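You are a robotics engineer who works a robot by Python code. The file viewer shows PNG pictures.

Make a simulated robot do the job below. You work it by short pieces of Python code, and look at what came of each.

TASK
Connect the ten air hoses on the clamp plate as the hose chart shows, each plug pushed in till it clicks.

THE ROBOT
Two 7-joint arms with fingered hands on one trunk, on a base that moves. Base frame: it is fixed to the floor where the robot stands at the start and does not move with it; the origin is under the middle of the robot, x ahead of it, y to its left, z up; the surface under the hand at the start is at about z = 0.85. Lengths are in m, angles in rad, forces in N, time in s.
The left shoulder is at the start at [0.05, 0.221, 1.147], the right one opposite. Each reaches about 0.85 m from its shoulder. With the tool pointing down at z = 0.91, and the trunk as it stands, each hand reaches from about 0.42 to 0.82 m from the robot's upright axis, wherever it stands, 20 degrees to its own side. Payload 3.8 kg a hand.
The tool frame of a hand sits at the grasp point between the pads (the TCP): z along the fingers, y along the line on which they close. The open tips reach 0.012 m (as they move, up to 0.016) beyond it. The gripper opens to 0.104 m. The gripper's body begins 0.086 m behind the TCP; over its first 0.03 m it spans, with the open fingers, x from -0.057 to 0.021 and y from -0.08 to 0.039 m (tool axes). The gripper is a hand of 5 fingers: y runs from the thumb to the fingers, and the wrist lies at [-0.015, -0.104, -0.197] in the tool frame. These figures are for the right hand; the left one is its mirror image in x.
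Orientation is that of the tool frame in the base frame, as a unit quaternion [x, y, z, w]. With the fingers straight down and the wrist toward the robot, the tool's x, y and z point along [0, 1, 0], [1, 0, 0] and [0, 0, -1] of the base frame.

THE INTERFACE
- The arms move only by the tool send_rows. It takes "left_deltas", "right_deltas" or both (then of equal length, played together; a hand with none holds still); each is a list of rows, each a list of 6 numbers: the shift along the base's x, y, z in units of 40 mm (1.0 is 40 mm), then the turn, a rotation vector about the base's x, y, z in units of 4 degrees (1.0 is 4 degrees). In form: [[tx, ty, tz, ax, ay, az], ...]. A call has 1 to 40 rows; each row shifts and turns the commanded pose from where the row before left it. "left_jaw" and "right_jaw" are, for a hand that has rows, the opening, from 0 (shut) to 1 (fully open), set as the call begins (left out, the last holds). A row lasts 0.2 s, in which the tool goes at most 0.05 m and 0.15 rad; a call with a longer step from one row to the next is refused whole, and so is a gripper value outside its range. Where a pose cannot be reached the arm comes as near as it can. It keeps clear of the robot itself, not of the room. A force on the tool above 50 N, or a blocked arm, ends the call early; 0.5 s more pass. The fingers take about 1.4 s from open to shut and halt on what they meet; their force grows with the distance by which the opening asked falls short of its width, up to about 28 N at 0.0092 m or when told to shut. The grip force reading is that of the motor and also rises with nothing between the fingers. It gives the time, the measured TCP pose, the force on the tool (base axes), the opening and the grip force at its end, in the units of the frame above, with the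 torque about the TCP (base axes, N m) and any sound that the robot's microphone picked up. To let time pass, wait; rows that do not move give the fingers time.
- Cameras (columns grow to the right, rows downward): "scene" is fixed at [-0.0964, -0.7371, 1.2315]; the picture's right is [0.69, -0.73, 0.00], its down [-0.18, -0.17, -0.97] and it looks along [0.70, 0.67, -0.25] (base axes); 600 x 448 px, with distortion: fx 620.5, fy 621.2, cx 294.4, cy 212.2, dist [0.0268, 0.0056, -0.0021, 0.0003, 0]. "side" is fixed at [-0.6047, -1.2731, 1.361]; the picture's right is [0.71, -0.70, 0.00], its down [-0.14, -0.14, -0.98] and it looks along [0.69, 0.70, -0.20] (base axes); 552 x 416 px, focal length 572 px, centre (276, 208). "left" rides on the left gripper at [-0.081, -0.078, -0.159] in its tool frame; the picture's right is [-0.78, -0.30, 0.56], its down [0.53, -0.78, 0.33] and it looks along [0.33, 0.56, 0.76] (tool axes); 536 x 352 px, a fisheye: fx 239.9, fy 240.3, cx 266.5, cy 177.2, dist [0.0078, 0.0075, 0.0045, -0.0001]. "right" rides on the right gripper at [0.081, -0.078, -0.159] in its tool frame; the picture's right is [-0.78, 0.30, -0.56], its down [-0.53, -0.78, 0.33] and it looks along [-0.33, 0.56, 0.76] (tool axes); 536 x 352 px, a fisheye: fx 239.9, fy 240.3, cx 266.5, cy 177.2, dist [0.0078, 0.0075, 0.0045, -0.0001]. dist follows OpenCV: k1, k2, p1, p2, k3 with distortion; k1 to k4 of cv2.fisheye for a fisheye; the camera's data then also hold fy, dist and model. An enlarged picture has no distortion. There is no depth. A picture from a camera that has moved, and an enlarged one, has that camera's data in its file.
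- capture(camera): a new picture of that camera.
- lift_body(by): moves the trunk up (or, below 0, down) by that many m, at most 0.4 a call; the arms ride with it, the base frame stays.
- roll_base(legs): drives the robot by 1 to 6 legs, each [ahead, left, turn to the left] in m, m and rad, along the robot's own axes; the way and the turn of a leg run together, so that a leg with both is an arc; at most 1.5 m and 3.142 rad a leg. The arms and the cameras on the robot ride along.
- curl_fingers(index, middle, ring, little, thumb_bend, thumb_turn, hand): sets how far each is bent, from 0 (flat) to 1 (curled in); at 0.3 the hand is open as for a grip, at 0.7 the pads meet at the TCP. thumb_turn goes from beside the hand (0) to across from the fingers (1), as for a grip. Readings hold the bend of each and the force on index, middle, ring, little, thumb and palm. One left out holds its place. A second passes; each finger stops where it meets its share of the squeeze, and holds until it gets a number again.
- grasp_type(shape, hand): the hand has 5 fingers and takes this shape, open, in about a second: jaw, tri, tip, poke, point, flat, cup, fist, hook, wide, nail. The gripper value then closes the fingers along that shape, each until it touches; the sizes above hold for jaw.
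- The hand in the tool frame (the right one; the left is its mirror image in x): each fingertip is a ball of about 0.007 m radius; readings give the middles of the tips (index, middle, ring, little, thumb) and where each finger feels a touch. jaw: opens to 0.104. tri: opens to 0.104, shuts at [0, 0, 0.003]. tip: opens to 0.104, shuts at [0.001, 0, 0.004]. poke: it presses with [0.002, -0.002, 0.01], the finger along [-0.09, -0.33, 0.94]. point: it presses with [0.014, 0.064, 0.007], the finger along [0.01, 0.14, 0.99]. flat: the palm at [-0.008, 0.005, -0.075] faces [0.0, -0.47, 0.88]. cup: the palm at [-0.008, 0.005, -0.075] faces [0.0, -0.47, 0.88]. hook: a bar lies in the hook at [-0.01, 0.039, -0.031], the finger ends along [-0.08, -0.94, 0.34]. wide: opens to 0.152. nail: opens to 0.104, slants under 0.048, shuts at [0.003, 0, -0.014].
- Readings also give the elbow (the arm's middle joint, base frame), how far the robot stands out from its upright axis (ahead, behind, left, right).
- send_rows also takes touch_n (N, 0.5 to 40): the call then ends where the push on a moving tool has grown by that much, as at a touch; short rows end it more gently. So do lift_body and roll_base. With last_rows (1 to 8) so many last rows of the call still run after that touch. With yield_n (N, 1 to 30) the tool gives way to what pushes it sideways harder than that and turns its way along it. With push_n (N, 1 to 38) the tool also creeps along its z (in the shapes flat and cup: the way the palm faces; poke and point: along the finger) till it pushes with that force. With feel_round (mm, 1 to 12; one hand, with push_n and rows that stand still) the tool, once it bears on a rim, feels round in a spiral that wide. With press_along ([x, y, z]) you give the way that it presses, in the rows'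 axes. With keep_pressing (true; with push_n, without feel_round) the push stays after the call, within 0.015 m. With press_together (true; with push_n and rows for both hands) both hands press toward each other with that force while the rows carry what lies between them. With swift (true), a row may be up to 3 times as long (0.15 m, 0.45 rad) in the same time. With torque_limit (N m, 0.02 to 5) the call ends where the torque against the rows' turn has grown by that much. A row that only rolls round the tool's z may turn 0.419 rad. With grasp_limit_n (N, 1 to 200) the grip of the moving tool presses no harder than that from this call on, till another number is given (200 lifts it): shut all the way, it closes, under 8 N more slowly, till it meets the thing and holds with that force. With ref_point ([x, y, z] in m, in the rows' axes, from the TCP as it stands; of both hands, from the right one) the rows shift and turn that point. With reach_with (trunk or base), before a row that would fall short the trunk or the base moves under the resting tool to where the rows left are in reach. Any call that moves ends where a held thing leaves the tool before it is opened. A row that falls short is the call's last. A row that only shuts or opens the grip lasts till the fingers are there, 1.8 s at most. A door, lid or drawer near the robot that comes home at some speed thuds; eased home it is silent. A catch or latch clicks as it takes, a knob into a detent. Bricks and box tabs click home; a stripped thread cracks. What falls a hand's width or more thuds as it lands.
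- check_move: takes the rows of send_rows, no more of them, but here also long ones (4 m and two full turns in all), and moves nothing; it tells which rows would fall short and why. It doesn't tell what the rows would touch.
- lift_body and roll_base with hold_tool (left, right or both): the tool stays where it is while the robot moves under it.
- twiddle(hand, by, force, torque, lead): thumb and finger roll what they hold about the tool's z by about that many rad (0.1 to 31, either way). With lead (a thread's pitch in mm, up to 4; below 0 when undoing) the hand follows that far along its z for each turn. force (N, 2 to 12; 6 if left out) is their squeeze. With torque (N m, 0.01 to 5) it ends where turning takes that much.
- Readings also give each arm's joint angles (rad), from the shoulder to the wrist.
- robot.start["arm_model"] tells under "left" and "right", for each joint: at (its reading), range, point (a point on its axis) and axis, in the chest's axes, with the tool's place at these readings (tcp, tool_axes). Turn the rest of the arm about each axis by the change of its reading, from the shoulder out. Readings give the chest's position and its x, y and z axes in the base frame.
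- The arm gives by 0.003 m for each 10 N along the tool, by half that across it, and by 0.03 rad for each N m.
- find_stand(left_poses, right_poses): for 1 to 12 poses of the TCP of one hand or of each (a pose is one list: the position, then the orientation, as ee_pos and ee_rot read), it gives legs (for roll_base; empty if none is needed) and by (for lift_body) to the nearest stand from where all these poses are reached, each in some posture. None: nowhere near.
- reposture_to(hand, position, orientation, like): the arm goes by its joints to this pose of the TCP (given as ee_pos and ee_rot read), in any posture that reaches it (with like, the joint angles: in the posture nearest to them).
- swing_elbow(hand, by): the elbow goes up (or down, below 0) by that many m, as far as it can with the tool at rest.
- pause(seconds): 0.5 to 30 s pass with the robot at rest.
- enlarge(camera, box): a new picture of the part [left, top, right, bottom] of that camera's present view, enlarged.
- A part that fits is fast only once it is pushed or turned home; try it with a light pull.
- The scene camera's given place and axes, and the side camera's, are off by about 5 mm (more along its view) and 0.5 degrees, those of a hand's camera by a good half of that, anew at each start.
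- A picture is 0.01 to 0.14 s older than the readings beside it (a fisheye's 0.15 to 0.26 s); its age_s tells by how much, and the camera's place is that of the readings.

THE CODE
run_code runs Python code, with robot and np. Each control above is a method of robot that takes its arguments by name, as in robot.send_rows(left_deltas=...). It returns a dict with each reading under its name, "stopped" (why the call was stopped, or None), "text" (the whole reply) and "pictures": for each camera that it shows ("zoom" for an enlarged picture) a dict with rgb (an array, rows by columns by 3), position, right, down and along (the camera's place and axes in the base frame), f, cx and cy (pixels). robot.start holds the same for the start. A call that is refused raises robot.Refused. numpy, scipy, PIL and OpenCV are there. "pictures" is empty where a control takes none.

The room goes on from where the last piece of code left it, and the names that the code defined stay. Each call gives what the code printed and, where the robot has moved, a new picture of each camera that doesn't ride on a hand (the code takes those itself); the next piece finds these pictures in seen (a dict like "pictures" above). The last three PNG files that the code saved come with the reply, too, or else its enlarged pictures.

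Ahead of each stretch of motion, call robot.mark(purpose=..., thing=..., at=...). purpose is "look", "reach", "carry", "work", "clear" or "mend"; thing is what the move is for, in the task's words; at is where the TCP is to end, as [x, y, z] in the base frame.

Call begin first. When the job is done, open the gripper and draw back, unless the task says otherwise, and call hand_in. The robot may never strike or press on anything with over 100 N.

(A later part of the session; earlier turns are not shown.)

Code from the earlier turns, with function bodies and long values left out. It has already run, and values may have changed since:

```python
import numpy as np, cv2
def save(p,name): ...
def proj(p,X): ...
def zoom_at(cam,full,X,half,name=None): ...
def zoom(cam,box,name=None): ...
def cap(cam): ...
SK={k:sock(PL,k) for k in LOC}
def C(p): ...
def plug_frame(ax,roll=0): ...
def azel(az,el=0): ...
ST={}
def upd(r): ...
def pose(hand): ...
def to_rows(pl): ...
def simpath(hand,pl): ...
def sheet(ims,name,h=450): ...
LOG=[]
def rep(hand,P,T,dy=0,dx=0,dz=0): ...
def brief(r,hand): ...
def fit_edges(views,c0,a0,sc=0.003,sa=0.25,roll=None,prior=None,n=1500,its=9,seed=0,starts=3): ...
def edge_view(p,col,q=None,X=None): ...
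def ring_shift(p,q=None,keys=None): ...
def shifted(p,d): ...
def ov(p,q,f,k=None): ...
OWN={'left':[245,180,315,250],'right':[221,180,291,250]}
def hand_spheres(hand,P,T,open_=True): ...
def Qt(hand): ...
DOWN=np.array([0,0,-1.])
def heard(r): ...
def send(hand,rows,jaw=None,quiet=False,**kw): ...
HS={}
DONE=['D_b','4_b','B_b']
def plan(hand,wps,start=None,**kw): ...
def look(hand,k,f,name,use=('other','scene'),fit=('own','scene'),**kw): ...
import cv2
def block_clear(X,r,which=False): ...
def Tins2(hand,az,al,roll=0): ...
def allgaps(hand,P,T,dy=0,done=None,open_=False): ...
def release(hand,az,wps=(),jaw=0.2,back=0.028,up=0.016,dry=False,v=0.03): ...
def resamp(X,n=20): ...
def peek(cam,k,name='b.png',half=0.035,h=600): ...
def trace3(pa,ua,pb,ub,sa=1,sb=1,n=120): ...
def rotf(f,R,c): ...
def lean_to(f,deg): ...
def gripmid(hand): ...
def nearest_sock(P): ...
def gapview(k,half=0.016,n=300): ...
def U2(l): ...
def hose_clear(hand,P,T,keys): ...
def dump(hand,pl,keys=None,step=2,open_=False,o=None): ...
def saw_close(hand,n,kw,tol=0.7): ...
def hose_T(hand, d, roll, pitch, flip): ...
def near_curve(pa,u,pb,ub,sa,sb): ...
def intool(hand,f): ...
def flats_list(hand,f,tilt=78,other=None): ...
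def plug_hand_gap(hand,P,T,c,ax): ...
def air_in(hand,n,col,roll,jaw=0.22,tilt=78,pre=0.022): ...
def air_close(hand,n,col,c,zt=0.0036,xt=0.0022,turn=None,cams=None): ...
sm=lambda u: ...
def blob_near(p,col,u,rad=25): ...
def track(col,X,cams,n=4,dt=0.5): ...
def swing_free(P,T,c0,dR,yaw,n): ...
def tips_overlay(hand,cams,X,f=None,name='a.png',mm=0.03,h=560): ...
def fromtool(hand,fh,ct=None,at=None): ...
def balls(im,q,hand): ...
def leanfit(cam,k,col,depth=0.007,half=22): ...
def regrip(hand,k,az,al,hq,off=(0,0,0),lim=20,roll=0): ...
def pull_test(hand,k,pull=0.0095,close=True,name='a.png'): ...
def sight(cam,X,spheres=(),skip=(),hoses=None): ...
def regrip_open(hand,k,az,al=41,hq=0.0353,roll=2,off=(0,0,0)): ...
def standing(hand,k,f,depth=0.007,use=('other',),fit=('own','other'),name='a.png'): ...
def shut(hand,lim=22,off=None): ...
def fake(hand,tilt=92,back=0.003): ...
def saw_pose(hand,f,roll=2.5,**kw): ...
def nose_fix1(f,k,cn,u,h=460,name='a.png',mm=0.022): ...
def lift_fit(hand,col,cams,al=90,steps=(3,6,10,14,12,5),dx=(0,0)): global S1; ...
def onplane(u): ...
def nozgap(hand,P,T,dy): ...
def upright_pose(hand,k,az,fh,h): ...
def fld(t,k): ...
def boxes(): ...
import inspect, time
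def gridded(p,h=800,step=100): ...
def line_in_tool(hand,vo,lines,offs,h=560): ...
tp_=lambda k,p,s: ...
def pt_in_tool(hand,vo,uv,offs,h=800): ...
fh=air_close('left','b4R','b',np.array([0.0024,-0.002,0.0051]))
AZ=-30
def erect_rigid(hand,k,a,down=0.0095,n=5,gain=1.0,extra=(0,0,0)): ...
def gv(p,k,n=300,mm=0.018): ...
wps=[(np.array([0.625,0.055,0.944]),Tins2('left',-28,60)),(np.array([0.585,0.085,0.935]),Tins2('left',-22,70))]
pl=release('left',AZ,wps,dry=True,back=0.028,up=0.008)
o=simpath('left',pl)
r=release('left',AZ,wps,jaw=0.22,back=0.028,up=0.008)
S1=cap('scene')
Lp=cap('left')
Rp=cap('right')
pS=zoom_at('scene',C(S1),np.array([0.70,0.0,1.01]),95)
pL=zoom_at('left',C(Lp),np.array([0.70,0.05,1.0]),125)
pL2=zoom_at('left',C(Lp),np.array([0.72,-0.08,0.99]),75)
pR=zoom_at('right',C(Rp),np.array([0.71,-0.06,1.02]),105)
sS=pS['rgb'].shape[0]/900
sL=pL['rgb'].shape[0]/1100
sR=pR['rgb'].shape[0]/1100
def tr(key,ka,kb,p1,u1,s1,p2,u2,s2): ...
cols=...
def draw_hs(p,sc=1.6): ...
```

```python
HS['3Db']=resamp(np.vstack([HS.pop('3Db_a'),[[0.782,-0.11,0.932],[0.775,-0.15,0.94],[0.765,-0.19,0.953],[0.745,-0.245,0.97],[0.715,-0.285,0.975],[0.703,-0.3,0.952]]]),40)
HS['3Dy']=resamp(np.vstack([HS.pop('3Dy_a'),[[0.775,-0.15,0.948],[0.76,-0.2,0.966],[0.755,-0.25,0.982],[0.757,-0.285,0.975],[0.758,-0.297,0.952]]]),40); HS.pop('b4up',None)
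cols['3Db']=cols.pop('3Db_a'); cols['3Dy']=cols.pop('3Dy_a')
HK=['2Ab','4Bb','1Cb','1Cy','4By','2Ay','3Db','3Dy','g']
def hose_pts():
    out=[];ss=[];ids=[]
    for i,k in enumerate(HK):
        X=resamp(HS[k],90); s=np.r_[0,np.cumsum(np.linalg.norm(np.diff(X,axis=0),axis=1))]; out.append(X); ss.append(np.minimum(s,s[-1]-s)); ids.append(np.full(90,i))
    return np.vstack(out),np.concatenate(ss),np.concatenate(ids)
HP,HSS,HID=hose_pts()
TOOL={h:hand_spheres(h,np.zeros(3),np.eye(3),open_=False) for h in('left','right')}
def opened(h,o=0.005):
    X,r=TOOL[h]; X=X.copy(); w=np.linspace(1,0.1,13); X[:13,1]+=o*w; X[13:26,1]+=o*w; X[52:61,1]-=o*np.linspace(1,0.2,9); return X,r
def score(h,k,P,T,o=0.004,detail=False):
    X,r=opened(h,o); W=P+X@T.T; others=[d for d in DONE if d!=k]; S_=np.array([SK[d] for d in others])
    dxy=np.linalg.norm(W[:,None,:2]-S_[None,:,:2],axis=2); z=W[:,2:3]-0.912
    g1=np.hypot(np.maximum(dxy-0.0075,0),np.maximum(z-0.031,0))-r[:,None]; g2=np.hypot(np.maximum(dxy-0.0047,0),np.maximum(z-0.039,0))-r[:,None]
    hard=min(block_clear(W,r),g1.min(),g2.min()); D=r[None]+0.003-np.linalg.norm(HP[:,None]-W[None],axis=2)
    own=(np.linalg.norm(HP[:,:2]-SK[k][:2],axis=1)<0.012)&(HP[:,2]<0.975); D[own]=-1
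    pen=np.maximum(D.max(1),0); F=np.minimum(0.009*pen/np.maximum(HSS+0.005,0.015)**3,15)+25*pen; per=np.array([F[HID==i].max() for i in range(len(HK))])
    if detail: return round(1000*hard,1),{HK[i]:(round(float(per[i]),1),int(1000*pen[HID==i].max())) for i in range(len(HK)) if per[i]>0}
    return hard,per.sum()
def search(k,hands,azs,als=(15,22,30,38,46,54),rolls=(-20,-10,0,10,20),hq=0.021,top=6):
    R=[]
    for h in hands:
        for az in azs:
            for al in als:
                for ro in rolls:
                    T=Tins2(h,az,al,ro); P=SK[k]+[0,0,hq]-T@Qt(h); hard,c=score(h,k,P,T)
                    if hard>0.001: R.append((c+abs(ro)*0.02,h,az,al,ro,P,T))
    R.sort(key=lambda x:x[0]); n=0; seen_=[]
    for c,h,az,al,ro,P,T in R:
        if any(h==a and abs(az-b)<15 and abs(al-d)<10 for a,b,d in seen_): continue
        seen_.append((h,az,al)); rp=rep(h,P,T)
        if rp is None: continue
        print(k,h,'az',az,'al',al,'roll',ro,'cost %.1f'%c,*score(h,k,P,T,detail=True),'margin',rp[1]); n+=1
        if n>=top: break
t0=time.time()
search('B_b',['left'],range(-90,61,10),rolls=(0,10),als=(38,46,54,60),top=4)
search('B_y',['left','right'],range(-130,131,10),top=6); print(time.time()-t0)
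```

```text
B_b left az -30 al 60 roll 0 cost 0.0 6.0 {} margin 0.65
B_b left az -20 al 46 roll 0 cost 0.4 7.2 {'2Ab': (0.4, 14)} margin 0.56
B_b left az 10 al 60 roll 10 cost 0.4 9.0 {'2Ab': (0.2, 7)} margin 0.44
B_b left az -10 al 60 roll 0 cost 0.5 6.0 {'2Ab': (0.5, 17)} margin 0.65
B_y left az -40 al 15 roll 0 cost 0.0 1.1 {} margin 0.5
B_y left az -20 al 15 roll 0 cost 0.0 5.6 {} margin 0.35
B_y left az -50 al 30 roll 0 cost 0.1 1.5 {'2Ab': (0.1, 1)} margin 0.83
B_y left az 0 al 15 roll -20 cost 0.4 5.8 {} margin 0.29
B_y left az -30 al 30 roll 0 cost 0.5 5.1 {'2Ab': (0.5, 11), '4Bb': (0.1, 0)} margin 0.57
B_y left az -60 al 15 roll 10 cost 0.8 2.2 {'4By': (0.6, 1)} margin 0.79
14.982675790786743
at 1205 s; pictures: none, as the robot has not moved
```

```python
search('C_y',['right'],range(-30,131,10),top=4)
search('4_y',['right'],range(-60,181,10),top=6)
search('1_y',['left'],range(-180,61,10),top=6)
search('3_y',['left','right'],range(-180,180,15),top=8)
```

```text
C_y right az 100 al 22 roll 20 cost 0.9 1.8 {'3Db': (0.3, 6), '3Dy': (0.1, 0), 'g': (0.1, 2)} margin 0.11
C_y right az 20 al 15 roll 0 cost 1.1 7.4 {'1Cy': (0.0, 1), '3Db': (0.2, 5), '3Dy': (0.2, 3), 'g': (0.6, 19)} margin 0.39
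C_y right az 70 al 30 roll 10 cost 1.2 3.8 {'3Db': (0.2, 1), '3Dy': (0.8, 7)} margin 1.0
C_y right az 80 al 15 roll 10 cost 1.4 2.2 {'3Db': (0.2, 4), '3Dy': (0.9, 8), 'g': (0.1, 3)} margin 0.91
4_y right az 70 al 15 roll -10 cost 0.3 1.5 {'1Cy': (0.0, 0), '3Db': (0.1, 2), 'g': (0.1, 1)} margin 0.38
4_y right az 90 al 15 roll 0 cost 0.5 2.4 {'1Cb': (0.3, 8), '1Cy': (0.2, 3), '3Db': (0.1, 2), 'g': (0.0, 0)} margin 0.57
4_y right az 80 al 30 roll 0 cost 1.5 1.4 {'1Cb': (0.6, 16), '3Db': (0.1, 2), 'g': (0.9, 19)} margin 0.72
4_y right az 110 al 15 roll 10 cost 2.2 3.2 {'1Cb': (0.4, 15), '1Cy': (0.3, 8), '4By': (0.7, 9), '3Db': (0.2, 5), 'g': (0.4, 10)} margin 0.0
4_y right az 100 al 30 roll 10 cost 2.8 1.7 {'1Cb': (0.4, 10), '1Cy': (0.7, 10), '3Db': (0.1, 1), '3Dy': (0.2, 6), 'g': (1.2, 29)} margin 0.0
4_y right az 50 al 15 roll 0 cost 15.3 1.0 {'1Cb': (0.8, 29), 'g': (14.6, 11)} margin 0.35
1_y left az -60 al 30 roll 0 cost 0.1 4.7 {'4Bb': (0.1, 2), '2Ay': (0.0, 0)} margin 0.86
1_y left az -40 al 22 roll -10 cost 0.3 3.1 {'4Bb': (0.1, 3), '2Ay': (0.0, 0)} margin 0.54
1_y left az -20 al 15 roll 0 cost 0.4 6.9 {'4Bb': (0.4, 11)} margin 0.35
1_y left az -60 al 15 roll 0 cost 0.5 4.4 {'2Ay': (0.5, 13)} margin 0.67
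1_y left az -80 al 15 roll 10 cost 0.7 4.8 {'4Bb': (0.1, 1), '2Ay': (0.4, 11)} margin 0.9
1_y left az -80 al 30 roll 0 cost 0.7 1.4 {'4Bb': (0.1, 1), '4By': (0.4, 9), '2Ay': (0.3, 9)} margin 0.93
3_y left az -120 al 15 roll 10 cost 1.8 3.1 {'1Cy': (0.9, 19), '3Db': (0.2, 9), '3Dy': (0.4, 10)} margin 0.05
3_y left az -45 al 22 roll 10 cost 2.8 2.0 {'2Ab': (0.3, 4), '4Bb': (0.8, 21), '1Cb': (0.7, 25), '3Db': (0.7, 20), '3Dy': (0.2, 2)} margin 0.48
3_y right az 45 al 15 roll 20 cost 3.4 4.2 {'2Ab': (0.1, 1), '4Bb': (0.8, 14), '1Cb': (0.8, 28), '4By': (0.2, 0), '3Db': (1.1, 24)} margin 0.12
3_y right az 60 al 15 roll 20 cost 3.7 6.1 {'4Bb': (1.4, 8), '1Cb': (1.0, 37), '3Db': (0.8, 18), '3Dy': (0.1, 1)} margin 0.38
3_y left az -60 al 15 roll 20 cost 4.3 3.7 {'4Bb': (0.7, 20), '1Cb': (0.8, 32), '3Db': (1.8, 19), '3Dy': (0.5, 9)} margin 0.46
3_y left az -30 al 15 roll 20 cost 4.3 2.5 {'4Bb': (1.8, 13), '1Cb': (0.8, 28), '3Db': (0.8, 16), '3Dy': (0.6, 6)} margin 0.17
3_y right az 120 al 15 roll 10 cost 10.4 2.7 {'1Cb': (0.3, 13), '4By': (9.4, 11), '3Db': (0.1, 2), '3Dy': (0.4, 9)} margin 0.1
3_y right az 105 al 15 roll 0 cost 10.5 1.1 {'4By': (10.1, 16), '3Db': (0.0, 1), '3Dy': (0.4, 9)} margin 0.37
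at 1205 s; pictures: none, as the robot has not moved
```

```python
THING='blue plug at clamp B'; K='B_b'
robot.mark(purpose='reach',thing=THING,at=list(map(float,SK[K]+[0,0,0.022])))
r=upd(robot.grasp_type(shape='tip',hand='left')); LOG.append(r['text']); print(r['t'],r['left_bend'],np.round(np.array(r['left_fingertips'])*1000,1).tolist(),r['left_finger_gap'])
cap('side'); cap('right'); sheet([cap('left'),cap('right')],'a.png',500)
tips_=[(fld(t,'t'),fld(t,h+'_finger_gap'),h,np.round(np.array(fld(t,h+'_fingertips'))*1000).astype(int).tolist()) for t in LOG for h in('left','right') if h+'_shape: tip' in t]
print(tips_[:6],len(tips_))
```

```text
1206.2 [0.31, 0.92, 0.95, 0.96, 0.32, 1.0] [[-0.5, 57.6, 3.4], [9.2, -3.0, -44.9], [24.9, -7.0, -55.4], [37.5, -8.6, -62.0], [0.6, -59.0, 2.3]] 0.0947
[(51.1, 0.0044, 'right', [[2, 7, 4], [-8, -3, -57], [-25, -6, -64], [-36, -5, -70], [0, -10, 3]]), (52.0, 0.0043, 'right', [[2, 9, 4], [-8, -3, -57], [-25, -6, -64], [-36, -5, -70], [0, -9, 4]]), (53.0, 0.0037, 'right', [[2, 8, 5], [-8, -3, -57], [-25, -5, -64], [-36, -5, -70], [-1, -7, 2]]), (54.9, 0.0333, 'right', [[0, 22, 3], [-8, -4, -48], [-26, -7, -55], [-36, -8, -62], [0, -23, 2]]), (56.6, 0.03, 'right', [[0, 22, 3], [-8, -4, -48], [-26, -7, -55], [-36, -8, -62], [0, -23, 3]]), (62.6, 0.0281, 'left', [[0, 21, 4], [9, -4, -47], [25, -7, -55], [35, -8, -62], [0, -22, 4]])] 129
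at 1206 s; pictures: scene, side, a.png
```

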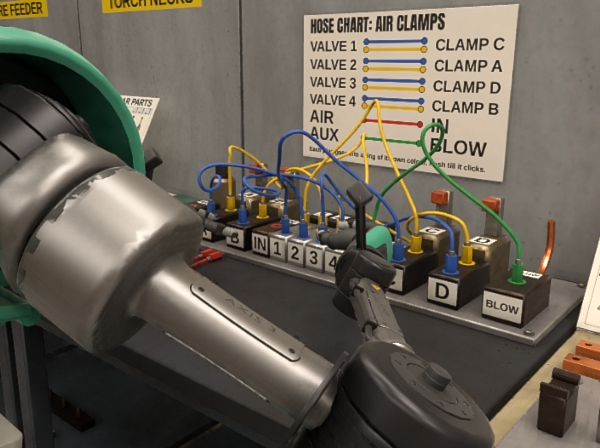

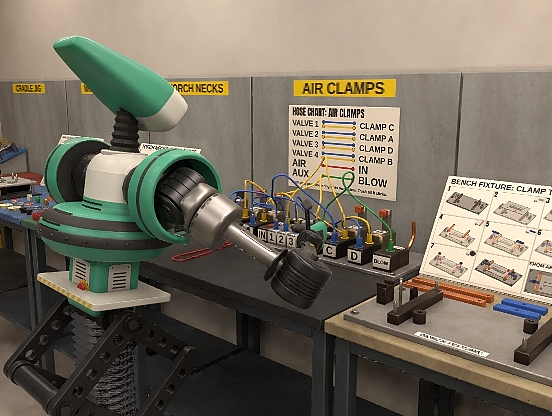

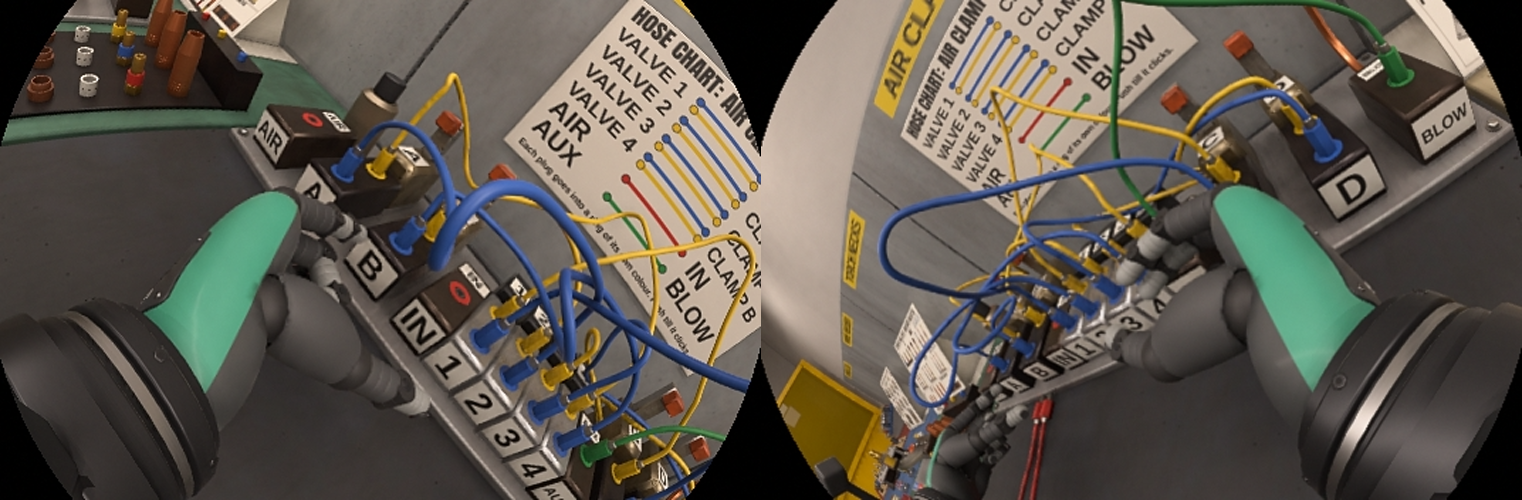

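```python
TOOLtri=dict(TOOL); TOOLtip={}
for h in('left','right'):
    X,r0=TOOLtri[h]; X=X.copy(); r0=r0.copy(); s=1 if h=='right' else -1
    X[:13,0]-=s*0.008*np.linspace(1,0,13); ring=X[27:40].copy(); ring[:,0]=-s*0.008; ring[:,1]+=0.003; ring[:,2]+=0.003; X[13:26]=ring[::-1]; r0[13:26]=r0[27:40][::-1]; TOOLtip[h]=(X,r0)
TOOL=dict(TOOLtip)
S1=cap('scene'); Lp=cap('left'); Rp=cap('right'); FL={}; ims=[]
def flats_of(k,cams):
    c=SK[k]+[0,0,0.0155]; V=[];ps=[]
    for cn in cams:
        fu=C({'scene':S1,'left':Lp,'right':Rp}[cn]); p=zoom_at(cn,fu,c,37 if cn=='scene' else int(np.clip(240*0.04/np.linalg.norm(c-fu['position']),11,45))); q=C(p)
        if cn!='scene':
            d2,n=ring_shift(p); q=shifted(p,d2*(n>40))
        V.append(edge_view(p,k[-1],q,c)); ps.append((p,q))
    f=fit_edges(V,c,DOWN,sc=0.001,sa=0.03,its=12,starts=4,n=1200); u=plug_frame(f['ax'],f['roll'])[1]; corner=np.degrees(np.arctan2(u[1],u[0]))
    FL[k]=corner%60; print(k,'corner az %.0f'%FL[k],'centre',np.round(1000*(f['c']-SK[k]),1),[a[0] for a in f['alts']]); return [cv2.resize(ov(p,q,f,k),(300,300)) for p,q in ps]
for k,cm_ in(('B_b',('scene','left')),('B_y',('scene','left')),('1_y',('left','right')),('3_y',('left','right')),('4_y',('left','right')),('C_y',('scene','left'))): ims.append(np.vstack(flats_of(k,cm_)))
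save(np.hstack(ims),'a.png')
```

```text
B_b corner az 27 centre [-0.3  0.1 13.5] [82.8, 82.2, 81.5, 18.4]
B_y corner az 52 centre [ 0.3 -0.5 13.3] [58.1, 58.1, 57.6, 57.5]
1_y corner az 56 centre [ 0.  -0.2 12.8] [62.8, 62.1, 61.8, 5.8]
3_y corner az 52 centre [-0.1  0.  13.2] [58.1, 58.0, 57.9, 57.2]
4_y corner az 19 centre [ 0.2  0.6 13.1] [29.1, 25.1, 24.7, 22.7]
C_y corner az 59 centre [-0.3 -0.4 13.1] [36.7, 36.0, 35.4, 23.6]
at 1206 s; pictures: a.png
```

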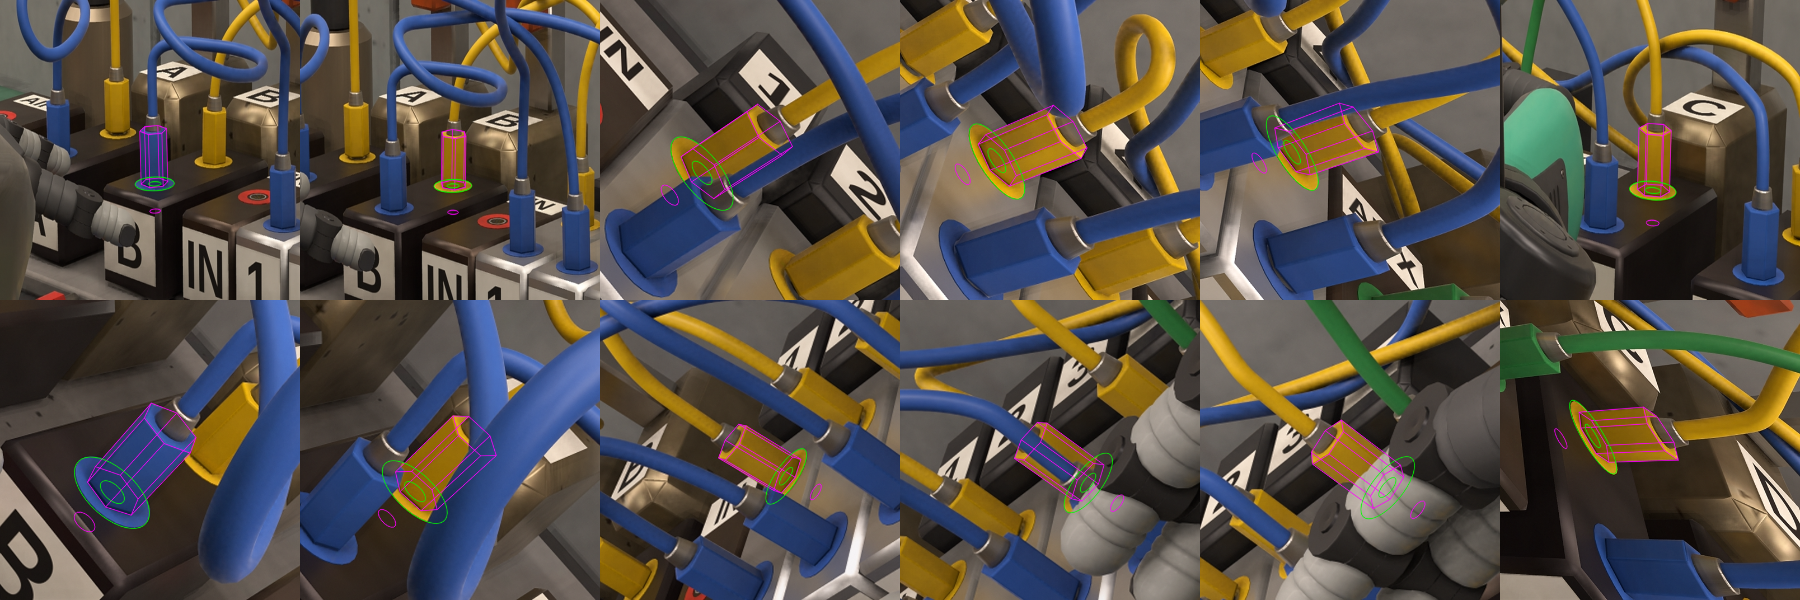

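```python
pm=lambda L_:[a+d for a in L_ for d in(-8,0,8)]
search('B_b',['left'],pm([-33]),als=(22,30,38,46,54),rolls=(0,),hq=0.017,top=4)
search('B_y',['left'],pm([-68,-8]),hq=0.018,rolls=(-10,0,10),top=4)
search('1_y',['left'],pm([-64,-4]),hq=0.018,rolls=(-10,0,10),top=4)
search('3_y',['left'],pm([-128,-68,-8]),als=(8,15,22,30),hq=0.019,top=4)
search('3_y',['right'],pm([52,112]),als=(8,15,22,30),hq=0.019,top=4)
search('4_y',['right'],pm([79]),hq=0.018,rolls=(-10,0,10),top=4)
search('C_y',['right'],pm([59,-1]),hq=0.018,rolls=(-10,0,10),top=4)
```

```text
B_b left az -25 al 54 roll 0 cost 0.0 8.1 {} margin 0.68
B_b left az -41 al 54 roll 0 cost 0.3 9.5 {'2Ab': (0.3, 3)} margin 0.69
B_b left az -33 al 30 roll 0 cost 0.5 9.7 {'2Ab': (0.5, 13)} margin 0.51
B_y left az -16 al 15 roll 0 cost 0.0 7.2 {} margin 0.32
B_y left az -68 al 22 roll 10 cost 0.2 1.0 {'2Ab': (0.0, 0)} margin 1.02
B_y left az -16 al 30 roll -10 cost 0.7 2.2 {'2Ab': (0.5, 11)} margin 0.43
B_y left az -68 al 38 roll 10 cost 1.3 1.2 {'2Ab': (1.1, 12)} margin 1.1
1_y left az -56 al 22 roll 0 cost 0.1 2.7 {'2Ab': (0.0, 0), '2Ay': (0.1, 3)} margin 0.71
1_y left az -12 al 15 roll 0 cost 0.2 6.2 {'4Bb': (0.2, 6)} margin 0.31
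1_y left az -72 al 30 roll 0 cost 0.3 1.3 {'4Bb': (0.1, 4), '4By': (0.1, 1), '2Ay': (0.1, 3)} margin 0.81
1_y left az -72 al 15 roll 0 cost 0.6 1.3 {'2Ay': (0.6, 17)} margin 0.79
3_y left az -60 al 8 roll 10 cost 3.3 2.7 {'4Bb': (0.8, 13), '1Cb': (0.8, 32), '3Db': (0.7, 20), '3Dy': (0.7, 5)} margin 0.47
3_y left az -76 al 8 roll 20 cost 16.1 2.7 {'4Bb': (0.6, 17), '1Cb': (1.0, 37), '2Ay': (7.5, 4), '3Db': (5.2, 19), '3Dy': (1.4, 8)} margin 0.64
3_y right az 60 al 8 roll 10 cost 1.3 4.0 {'4Bb': (0.5, 16), '3Db': (0.6, 14), '3Dy': (0.0, 0)} margin 0.22
3_y right az 44 al 22 roll 10 cost 2.1 4.0 {'4Bb': (0.5, 13), '1Cb': (0.6, 21), '3Db': (0.8, 15)} margin 0.28
3_y right az 104 al 8 roll 0 cost 7.7 1.8 {'1Cb': (0.0, 1), '4By': (7.3, 8), '3Db': (0.3, 9), '3Dy': (0.1, 1)} margin 0.35
3_y right az 60 al 22 roll 20 cost 12.8 1.8 {'4Bb': (7.5, 8), '1Cb': (0.8, 29), '3Db': (4.2, 14)} margin 0.47
4_y right az 79 al 15 roll 0 cost 0.8 1.2 {'1Cb': (0.5, 16), '3Db': (0.0, 0), 'g': (0.3, 5)} margin 0.56
4_y right az 87 al 30 roll 10 cost 2.3 1.3 {'1Cb': (0.9, 23), 'g': (1.2, 23)} margin 0.8
4_y right az 87 al 46 roll 10 cost 12.5 1.1 {'1Cb': (4.9, 22), '1Cy': (3.2, 2), '3Db': (0.3, 9), '3Dy': (0.2, 7), 'g': (3.8, 12)} margin 0.3
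C_y right az 67 al 30 roll 10 cost 3.1 2.0 {'1Cb': (1.5, 0), '3Db': (0.9, 6), '3Dy': (0.6, 10)} margin 1.0
C_y right az 51 al 30 roll 0 cost 5.3 1.7 {'1Cb': (3.1, 2), '3Db': (1.6, 8), '3Dy': (0.6, 9)} margin 0.89
C_y right az 51 al 15 roll 10 cost 5.4 4.2 {'1Cb': (4.2, 12), '3Db': (0.3, 7), '3Dy': (0.4, 9), 'g': (0.3, 10)} margin 0.73
C_y right az 67 al 15 roll 10 cost 7.9 1.5 {'1Cb': (6.7, 5), '3Db': (0.3, 7), '3Dy': (0.4, 7), 'g': (0.2, 5)} margin 0.79
at 1206 s; pictures: none, as the robot has not moved
```

```python
QT=np.array([0,-0.0005,0.0035])
def tip_pose(h,k,az,al,ro=0,hq=0.017):
    T=Tins2(h,az,al,ro); return SK[k]+[0,0,hq]-T@QT,T
def path_rep(h,k,pl,o=0.005,every=1):
    sp=simpath(h,pl); print(len(pl[0]),'rows, ik err %.4f'%max(x[1] for x in sp),'q',np.round(sp[-1][0],2),'min|q6| %.2f'%min(abs(x[0][5]) for x in sp))
    for p_,t_ in pl[0][::every]: print('  ',np.round(p_,3),*score(h,k,p_,t_,o=o,detail=True))
AZ=-30; Pg,Tg=tip_pose('left',K,AZ,42)
pl=plan('left',[(np.array([0.622,0.135,0.945]),Tins2('left',-27,56)),(Pg-0.022*azel(AZ)+[0,0,0.01],Tg),(Pg,Tg,0.012)],v=0.02)
path_rep('left',K,pl)
robot.mark(purpose='reach',thing=THING,at=list(map(float,Pg)))
r=send('left',[[0]*6]*3+to_rows(pl),jaw=0.24,grasp_limit_n=200); print(r['stopped'],r.get('left_touch'),r['left_finger_gap'])
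S1=cap('scene'); cap('right'); cap('left')
def tipview(h,k,cams,name='a.png'):
    P,T=pose(h); ims=[]; c=SK[k]+[0,0,0.013]
    po=zoom(h,OWN[h]); fo=fit_edges([edge_view(po,k[-1],C(po),c)],c,DOWN,sc=0.002,sa=0.02,its=10,starts=2,n=1000,roll=None); ims.append(ov(po,C(po),fo,k))
    g=fo['c']+[0,0,(P+T@QT)[2]-fo['c'][2]]; tp=np.array(ST[h+'_fingertips']); mid=(tp[0]+tp[4])/2
    print('plug - pinch middle (tool mm): own camera',np.round(1000*(T.T@(g-P)-mid),1),'map',np.round(1000*(T.T@(np.r_[SK[k][:2],g[2]]-P)-mid),1),'height %.1f'%(1000*((P+T@mid)[2]-0.912)))
    for cn in cams: ims.append(zoom_at('scene',C(S1),c,37) if cn=='scene' else peek(cn,k,name=None,half=0.03))
    sheet(ims,name,480)
tipview('left',K,('scene','right'))
```

```text
10 rows, ik err 0.0001 q [ 0.82  0.66 -0.62  1.78  0.18 -1.35  1.9 ] min|q6| 1.27
   [0.586 0.089 0.937] 51.7 {}
   [0.594 0.1   0.939] 53.6 {}
   [0.605 0.113 0.941] 44.1 {}
   [0.616 0.127 0.943] 35.5 {}
   [0.63  0.136 0.944] 26.8 {}
   [0.646 0.142 0.942] 21.1 {}
   [0.66  0.143 0.94 ] 18.1 {'2Ab': (0.2, 4)}
   [0.67  0.14  0.936] 14.1 {'2Ab': (0.6, 11)}
   [0.676 0.136 0.933] 10.9 {'2Ab': (0.4, 9)}
   [0.679 0.135 0.931] 9.6 {'2Ab': (0.5, 11)}
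t=1210.9 ee_pos=[0.68, 0.134, 0.9297] wrist_force=[0.7, 0.4, 0.0] finger forces=[0.0, 0.1, 0.0, 0.0, 0.1, 0.1] tips [[0.5, 18.9, 3.2], [9.5, -3.7, -46.8], [0.1, -20.1, 3.1]] ['stops so far: 1, the hardest at 55 N']
None None 0.0251
plug - pinch middle (tool mm): own camera [ 1.1  1.3 -0.9] map [ 1.   0.3 -0.8] height 15.2
at 1211 s; pictures: scene, side, a.png
```

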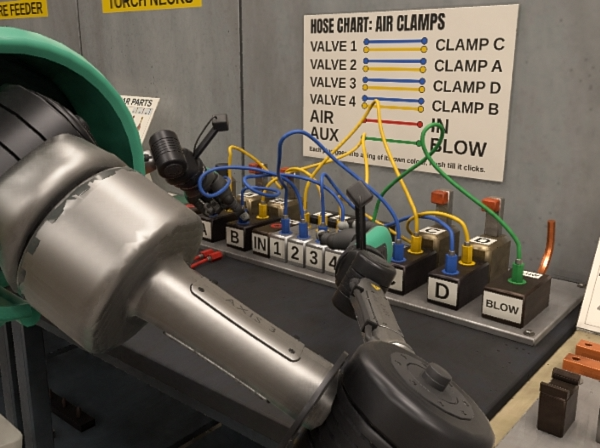

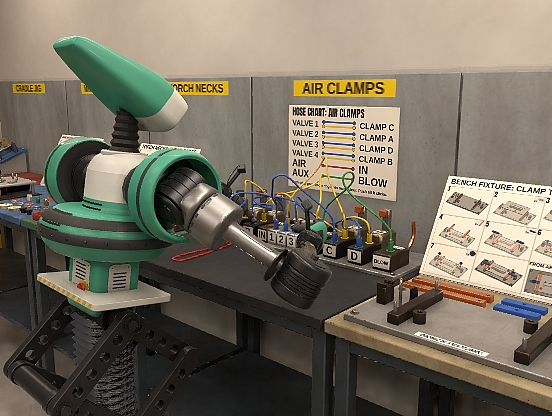

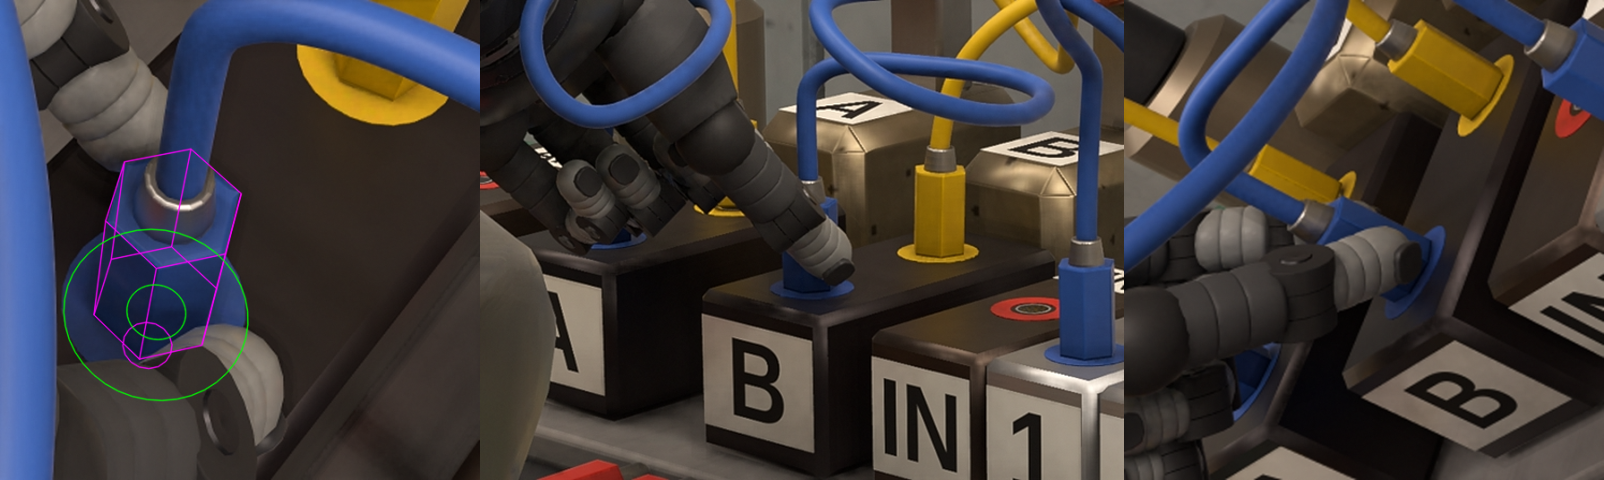

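```python
def tip_close(h,k):
    robot.mark(purpose='work',thing=THING,at=list(map(float,pose(h)[0])))
    r=send(h,[[0]*6]*2,jaw=0.0,grasp_limit_n=200)
    if ST[h+'_finger forces'][4]<15: r=upd(robot.pause(seconds=0.5)); brief(r,h)
    print(r.get(h+'_touch'),r.get(h+'_mean force')); return r
def tip_pull(h,k,d,lat=(0,0),n=3):
    z0=pose(h)[0][2]; r=send(h,[[lat[0]/n/0.04,lat[1]/n/0.04,d/n/0.04,0,0,0]]*n+[[0]*6]*2)
    print('rise %.1f'%(1000*(pose(h)[0][2]-z0)),heard(r),'mean',r.get(h+'_mean force'),'tq',ST[h+'_ft_torque'],r.get(h+'_touch'),r['stopped']); return r
r=tip_close('left',K); S1=cap('scene'); g0=gapview(K)
if ST['left_finger forces'][4]>15:
    r=tip_pull('left',K,0.009)
S1=cap('scene'); sheet([g0,gapview(K),peek('right',K,name=None,half=0.02),zoom('left',OWN['left'])],'a.png',400)
```

```text
t=1212.6 ee_pos=[0.6801, 0.134, 0.93] wrist_force=[-0.4, 0.4, -0.1] finger forces=[27.8, 0.0, 0.0, 0.0, 28.3, 0.0] tips [[-1.0, 10.2, 4.3], [8.4, -3.4, -54.1], [-0.5, -13.0, 3.0]] ['stops so far: 1, the hardest at 55 N']
[[-0.0014, 0.0066, 0.0042], None, None, None, [-0.0001, -0.0071, 0.0027]] [-0.6, 0.34, 0.01]
t=1213.9 ee_pos=[0.6795, 0.1324, 0.9399] wrist_force=[-2.3, -1.1, -5.0] finger forces=[26.2, 0.0, 0.0, 0.0, 28.0, 0.1] tips [[-0.9, 11.0, 3.9], [8.7, -2.3, -57.9], [0.9, -12.2, 3.3]] ['stops so far: 1, the hardest at 55 N']
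rise 9.9 [] mean [-2.43, -1.0, -7.65] tq [-0.16, 0.03, 0.02] [[-0.0011, 0.007, 0.0038], None, None, None, [0.0006, -0.0084, 0.0029]] None
at 1214 s; pictures: scene, side, a.png
```

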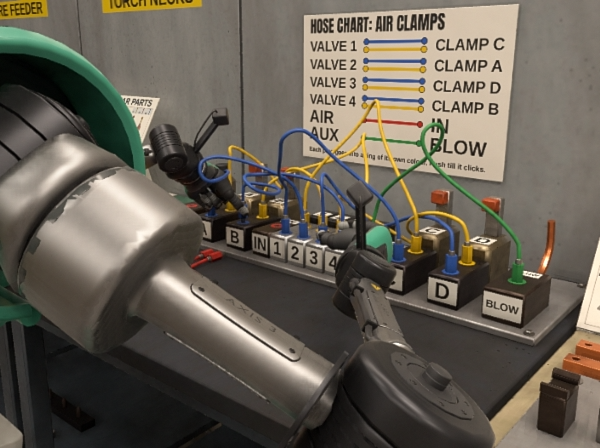

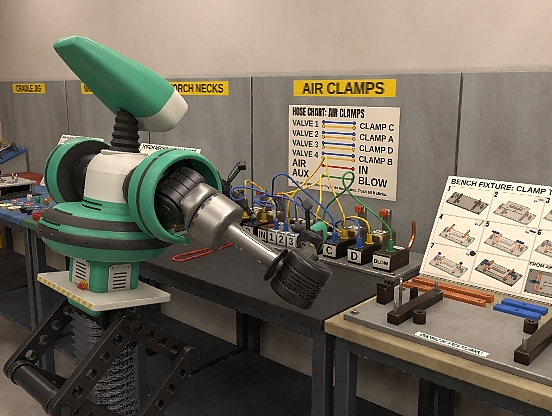

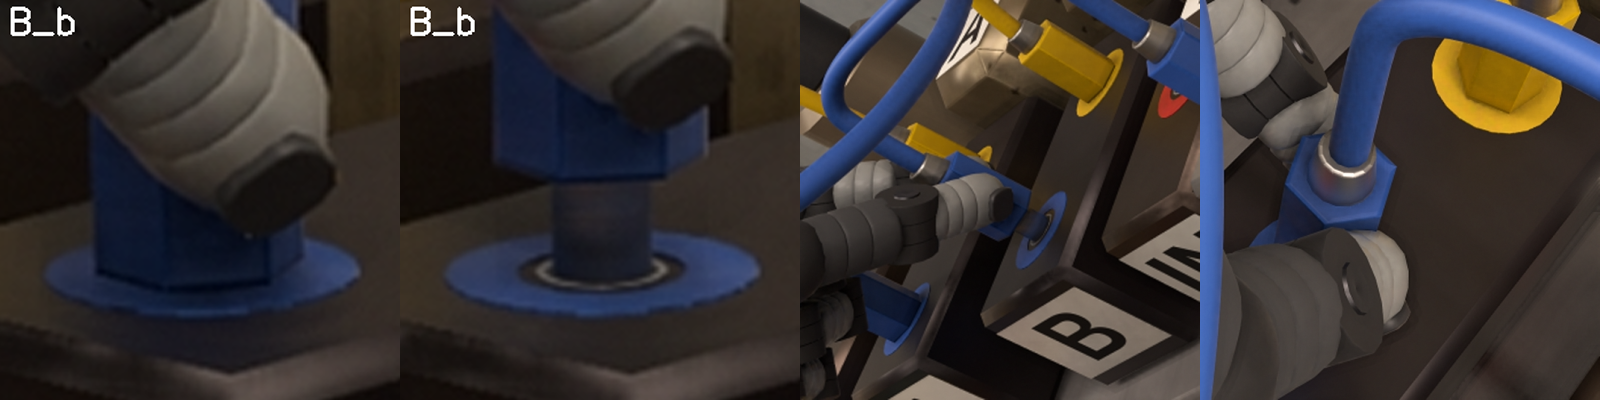

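```python
robot.mark(purpose='mend',thing=THING,at=list(map(float,SK[K]+[0,0,0.038])))
r=tip_pull('left',K,0.0085,lat=(-0.0006,0.0),n=3)
S1=cap('scene'); D1=cap('side'); cap('left'); cap('right')
sheet([zoom_at('scene',C(S1),SK[K]+[0,0,0.02],37),peek('right',K,name=None,half=0.03),zoom('left',OWN['left'])],'a.png',500)
```

```text
t=1215.1 ee_pos=[0.6775, 0.1358, 0.9486] wrist_force=[-0.4, 0.0, -1.1] finger forces=[27.7, 0.1, 0.0, 0.0, 27.6, 0.1] tips [[-0.9, 11.0, 3.9], [8.7, -2.3, -57.9], [0.9, -12.2, 3.3]] ['heard: pop', 'stops so far: 1, the hardest at 55 N']
rise 8.7 ['heard: pop'] mean [-0.22, 0.25, -1.38] tq [-0.09, 0.0, 0.0] [[-0.0008, 0.007, 0.0039], None, None, None, [0.0009, -0.0067, 0.0035]] None
at 1215 s; pictures: scene, side, a.png
```

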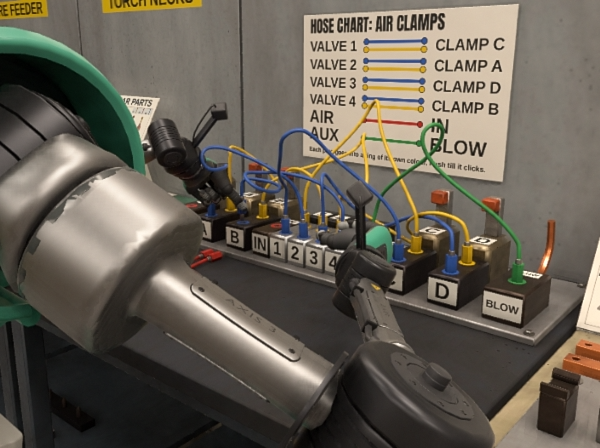

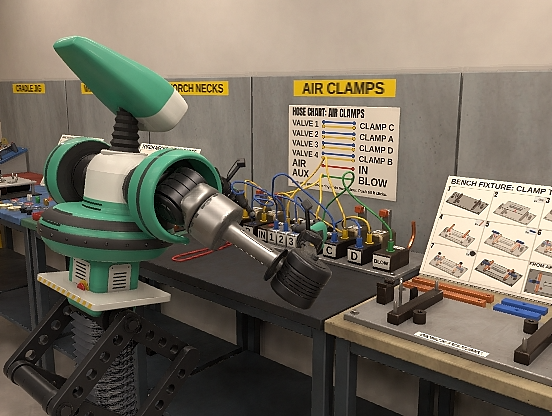

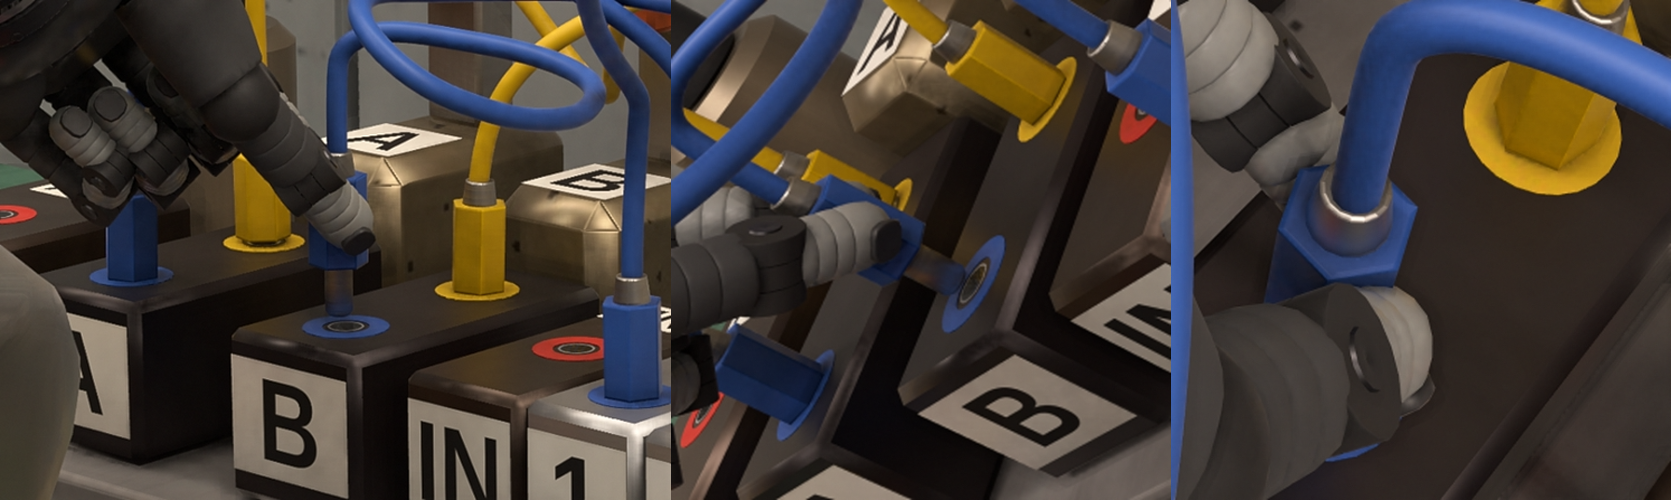

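```python
P,T=pose('left'); f0=dict(fh); f0['at']=T.T@DOWN; f0['ct']=T.T@(np.r_[SK[K][:2]+[-0.002,0.001],0.912+0.0315]-P); f0['ut']=T.T@azel(FL[K])
f=look('left',K,f0,'a.png',use=('other','scene'),fit=('own','scene','other'))
```

```text
held: centre [2.4 0.5 5.4] tilt 41.9 side -0.1 alts [(58.8, [0.0, 0.0, 0.0]), (57.6, [0.0, 0.0, 0.0])]
own shift [-0.4  0.3] 298 other [-2.8 -1.1] 338 | tip - socket (mm) [-0.6  1.5  4.3] lean (deg) [0.1 0.1]
at 1215 s; pictures: a.png
```

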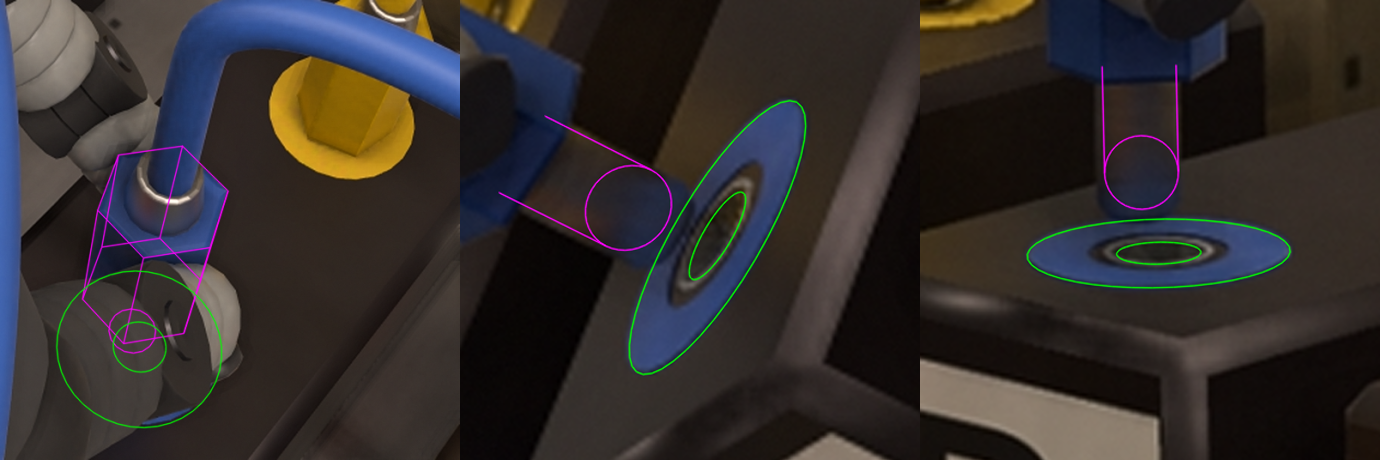

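```python
robot.mark(purpose='work',thing=THING,at=list(map(float,SK[K]+[0,0,0.018])))
r=send('left',[[0.001/0.04,-0.0014/0.04,-0.001/0.04,0,0,0]]+[[0,0,-0.003/0.04,0,0,0]]*4); print(heard(r),r.get('left_touch'),ST['left_ft_torque'])
S1=cap('scene'); sheet([gapview(K),peek('right',K,name=None,half=0.02)],'a.png',400)
```

```text
t=1216.6 ee_pos=[0.6787, 0.1338, 0.9357] wrist_force=[0.8, 0.2, 3.8] finger forces=[28.6, 0.0, 0.1, 0.0, 28.2, 0.0] tips [[-0.9, 11.0, 3.9], [8.7, -2.3, -57.9], [0.9, -12.2, 3.3]] ['stops so far: 1, the hardest at 55 N']
[] [[-0.0014, 0.0076, 0.0049], None, None, None, [-0.0005, -0.007, 0.003]] [0.0, -0.07, 0.03]
at 1217 s; pictures: scene, side, a.png
```

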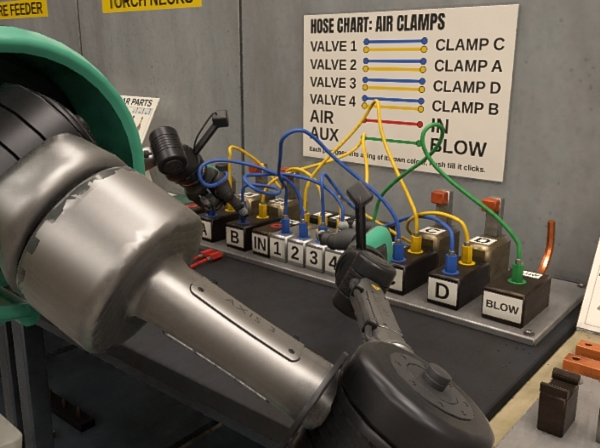

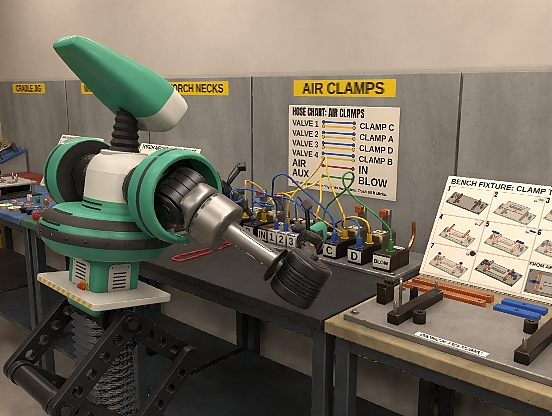

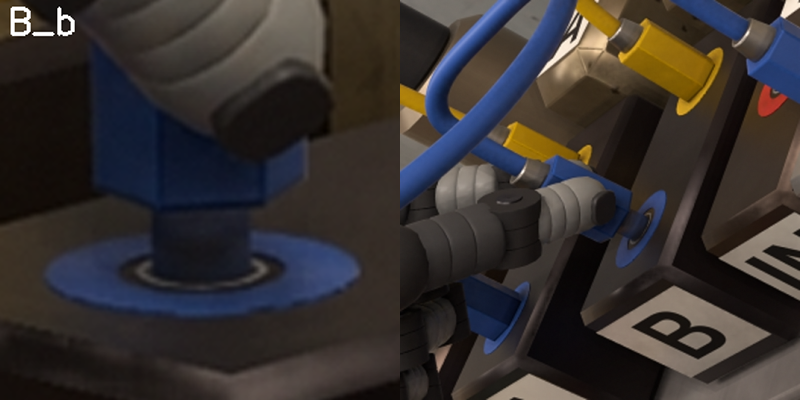

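```python
ims=[]
for d in(0.006,0.005,0.005,0.005):
    r=send('left',[[0,0,-d/2/0.04,0,0,0]]*2,quiet=True); S1=cap('scene'); ims.append(gapview(K))
    print(r['t'],'z %.1f'%(1000*(pose('left')[0][2]-0.912)),r['left_wrist_force'],r['left_finger forces'],heard(r),r.get('left_touch'),ST['left_ft_torque'])
    if r['left_wrist_force'][2]>26 or r['left_finger forces'][4]<10: break
sheet(ims,'a.png',400)
```

```text
1217.5 z 22.0 [-0.5, -0.2, 7.7] [29.2, 0.0, 0.0, 0.0, 28.9, 0.0] [] [[-0.0012, 0.0071, 0.004], None, None, None, [-0.0004, -0.0067, 0.0027]] [0.0, -0.02, 0.04]
1218.2 z 20.1 [0.6, 0.3, 12.2] [30.4, 0.1, 0.0, 0.1, 29.5, 0.0] [] [[-0.0008, 0.0064, 0.0036], None, None, None, [0.0002, -0.0067, 0.003]] [0.05, -0.04, 0.02]
1218.9 z 16.1 [1.8, 0.3, 11.9] [30.4, 0.1, 0.1, 0.0, 29.4, 0.1] ['heard: snap'] [[-0.0012, 0.007, 0.0047], None, None, None, [-0.0011, -0.0071, 0.0028]] [-0.01, -0.05, 0.04]
1219.4 z 15.6 [-0.3, 1.1, 18.4] [31.3, 0.0, 0.0, 0.0, 30.7, 0.1] [] [[-0.001, 0.0074, 0.0039], None, None, None, [-0.0008, -0.0062, 0.003]] [-0.04, -0.04, 0.0]
at 1219 s; pictures: scene, side, a.png
```

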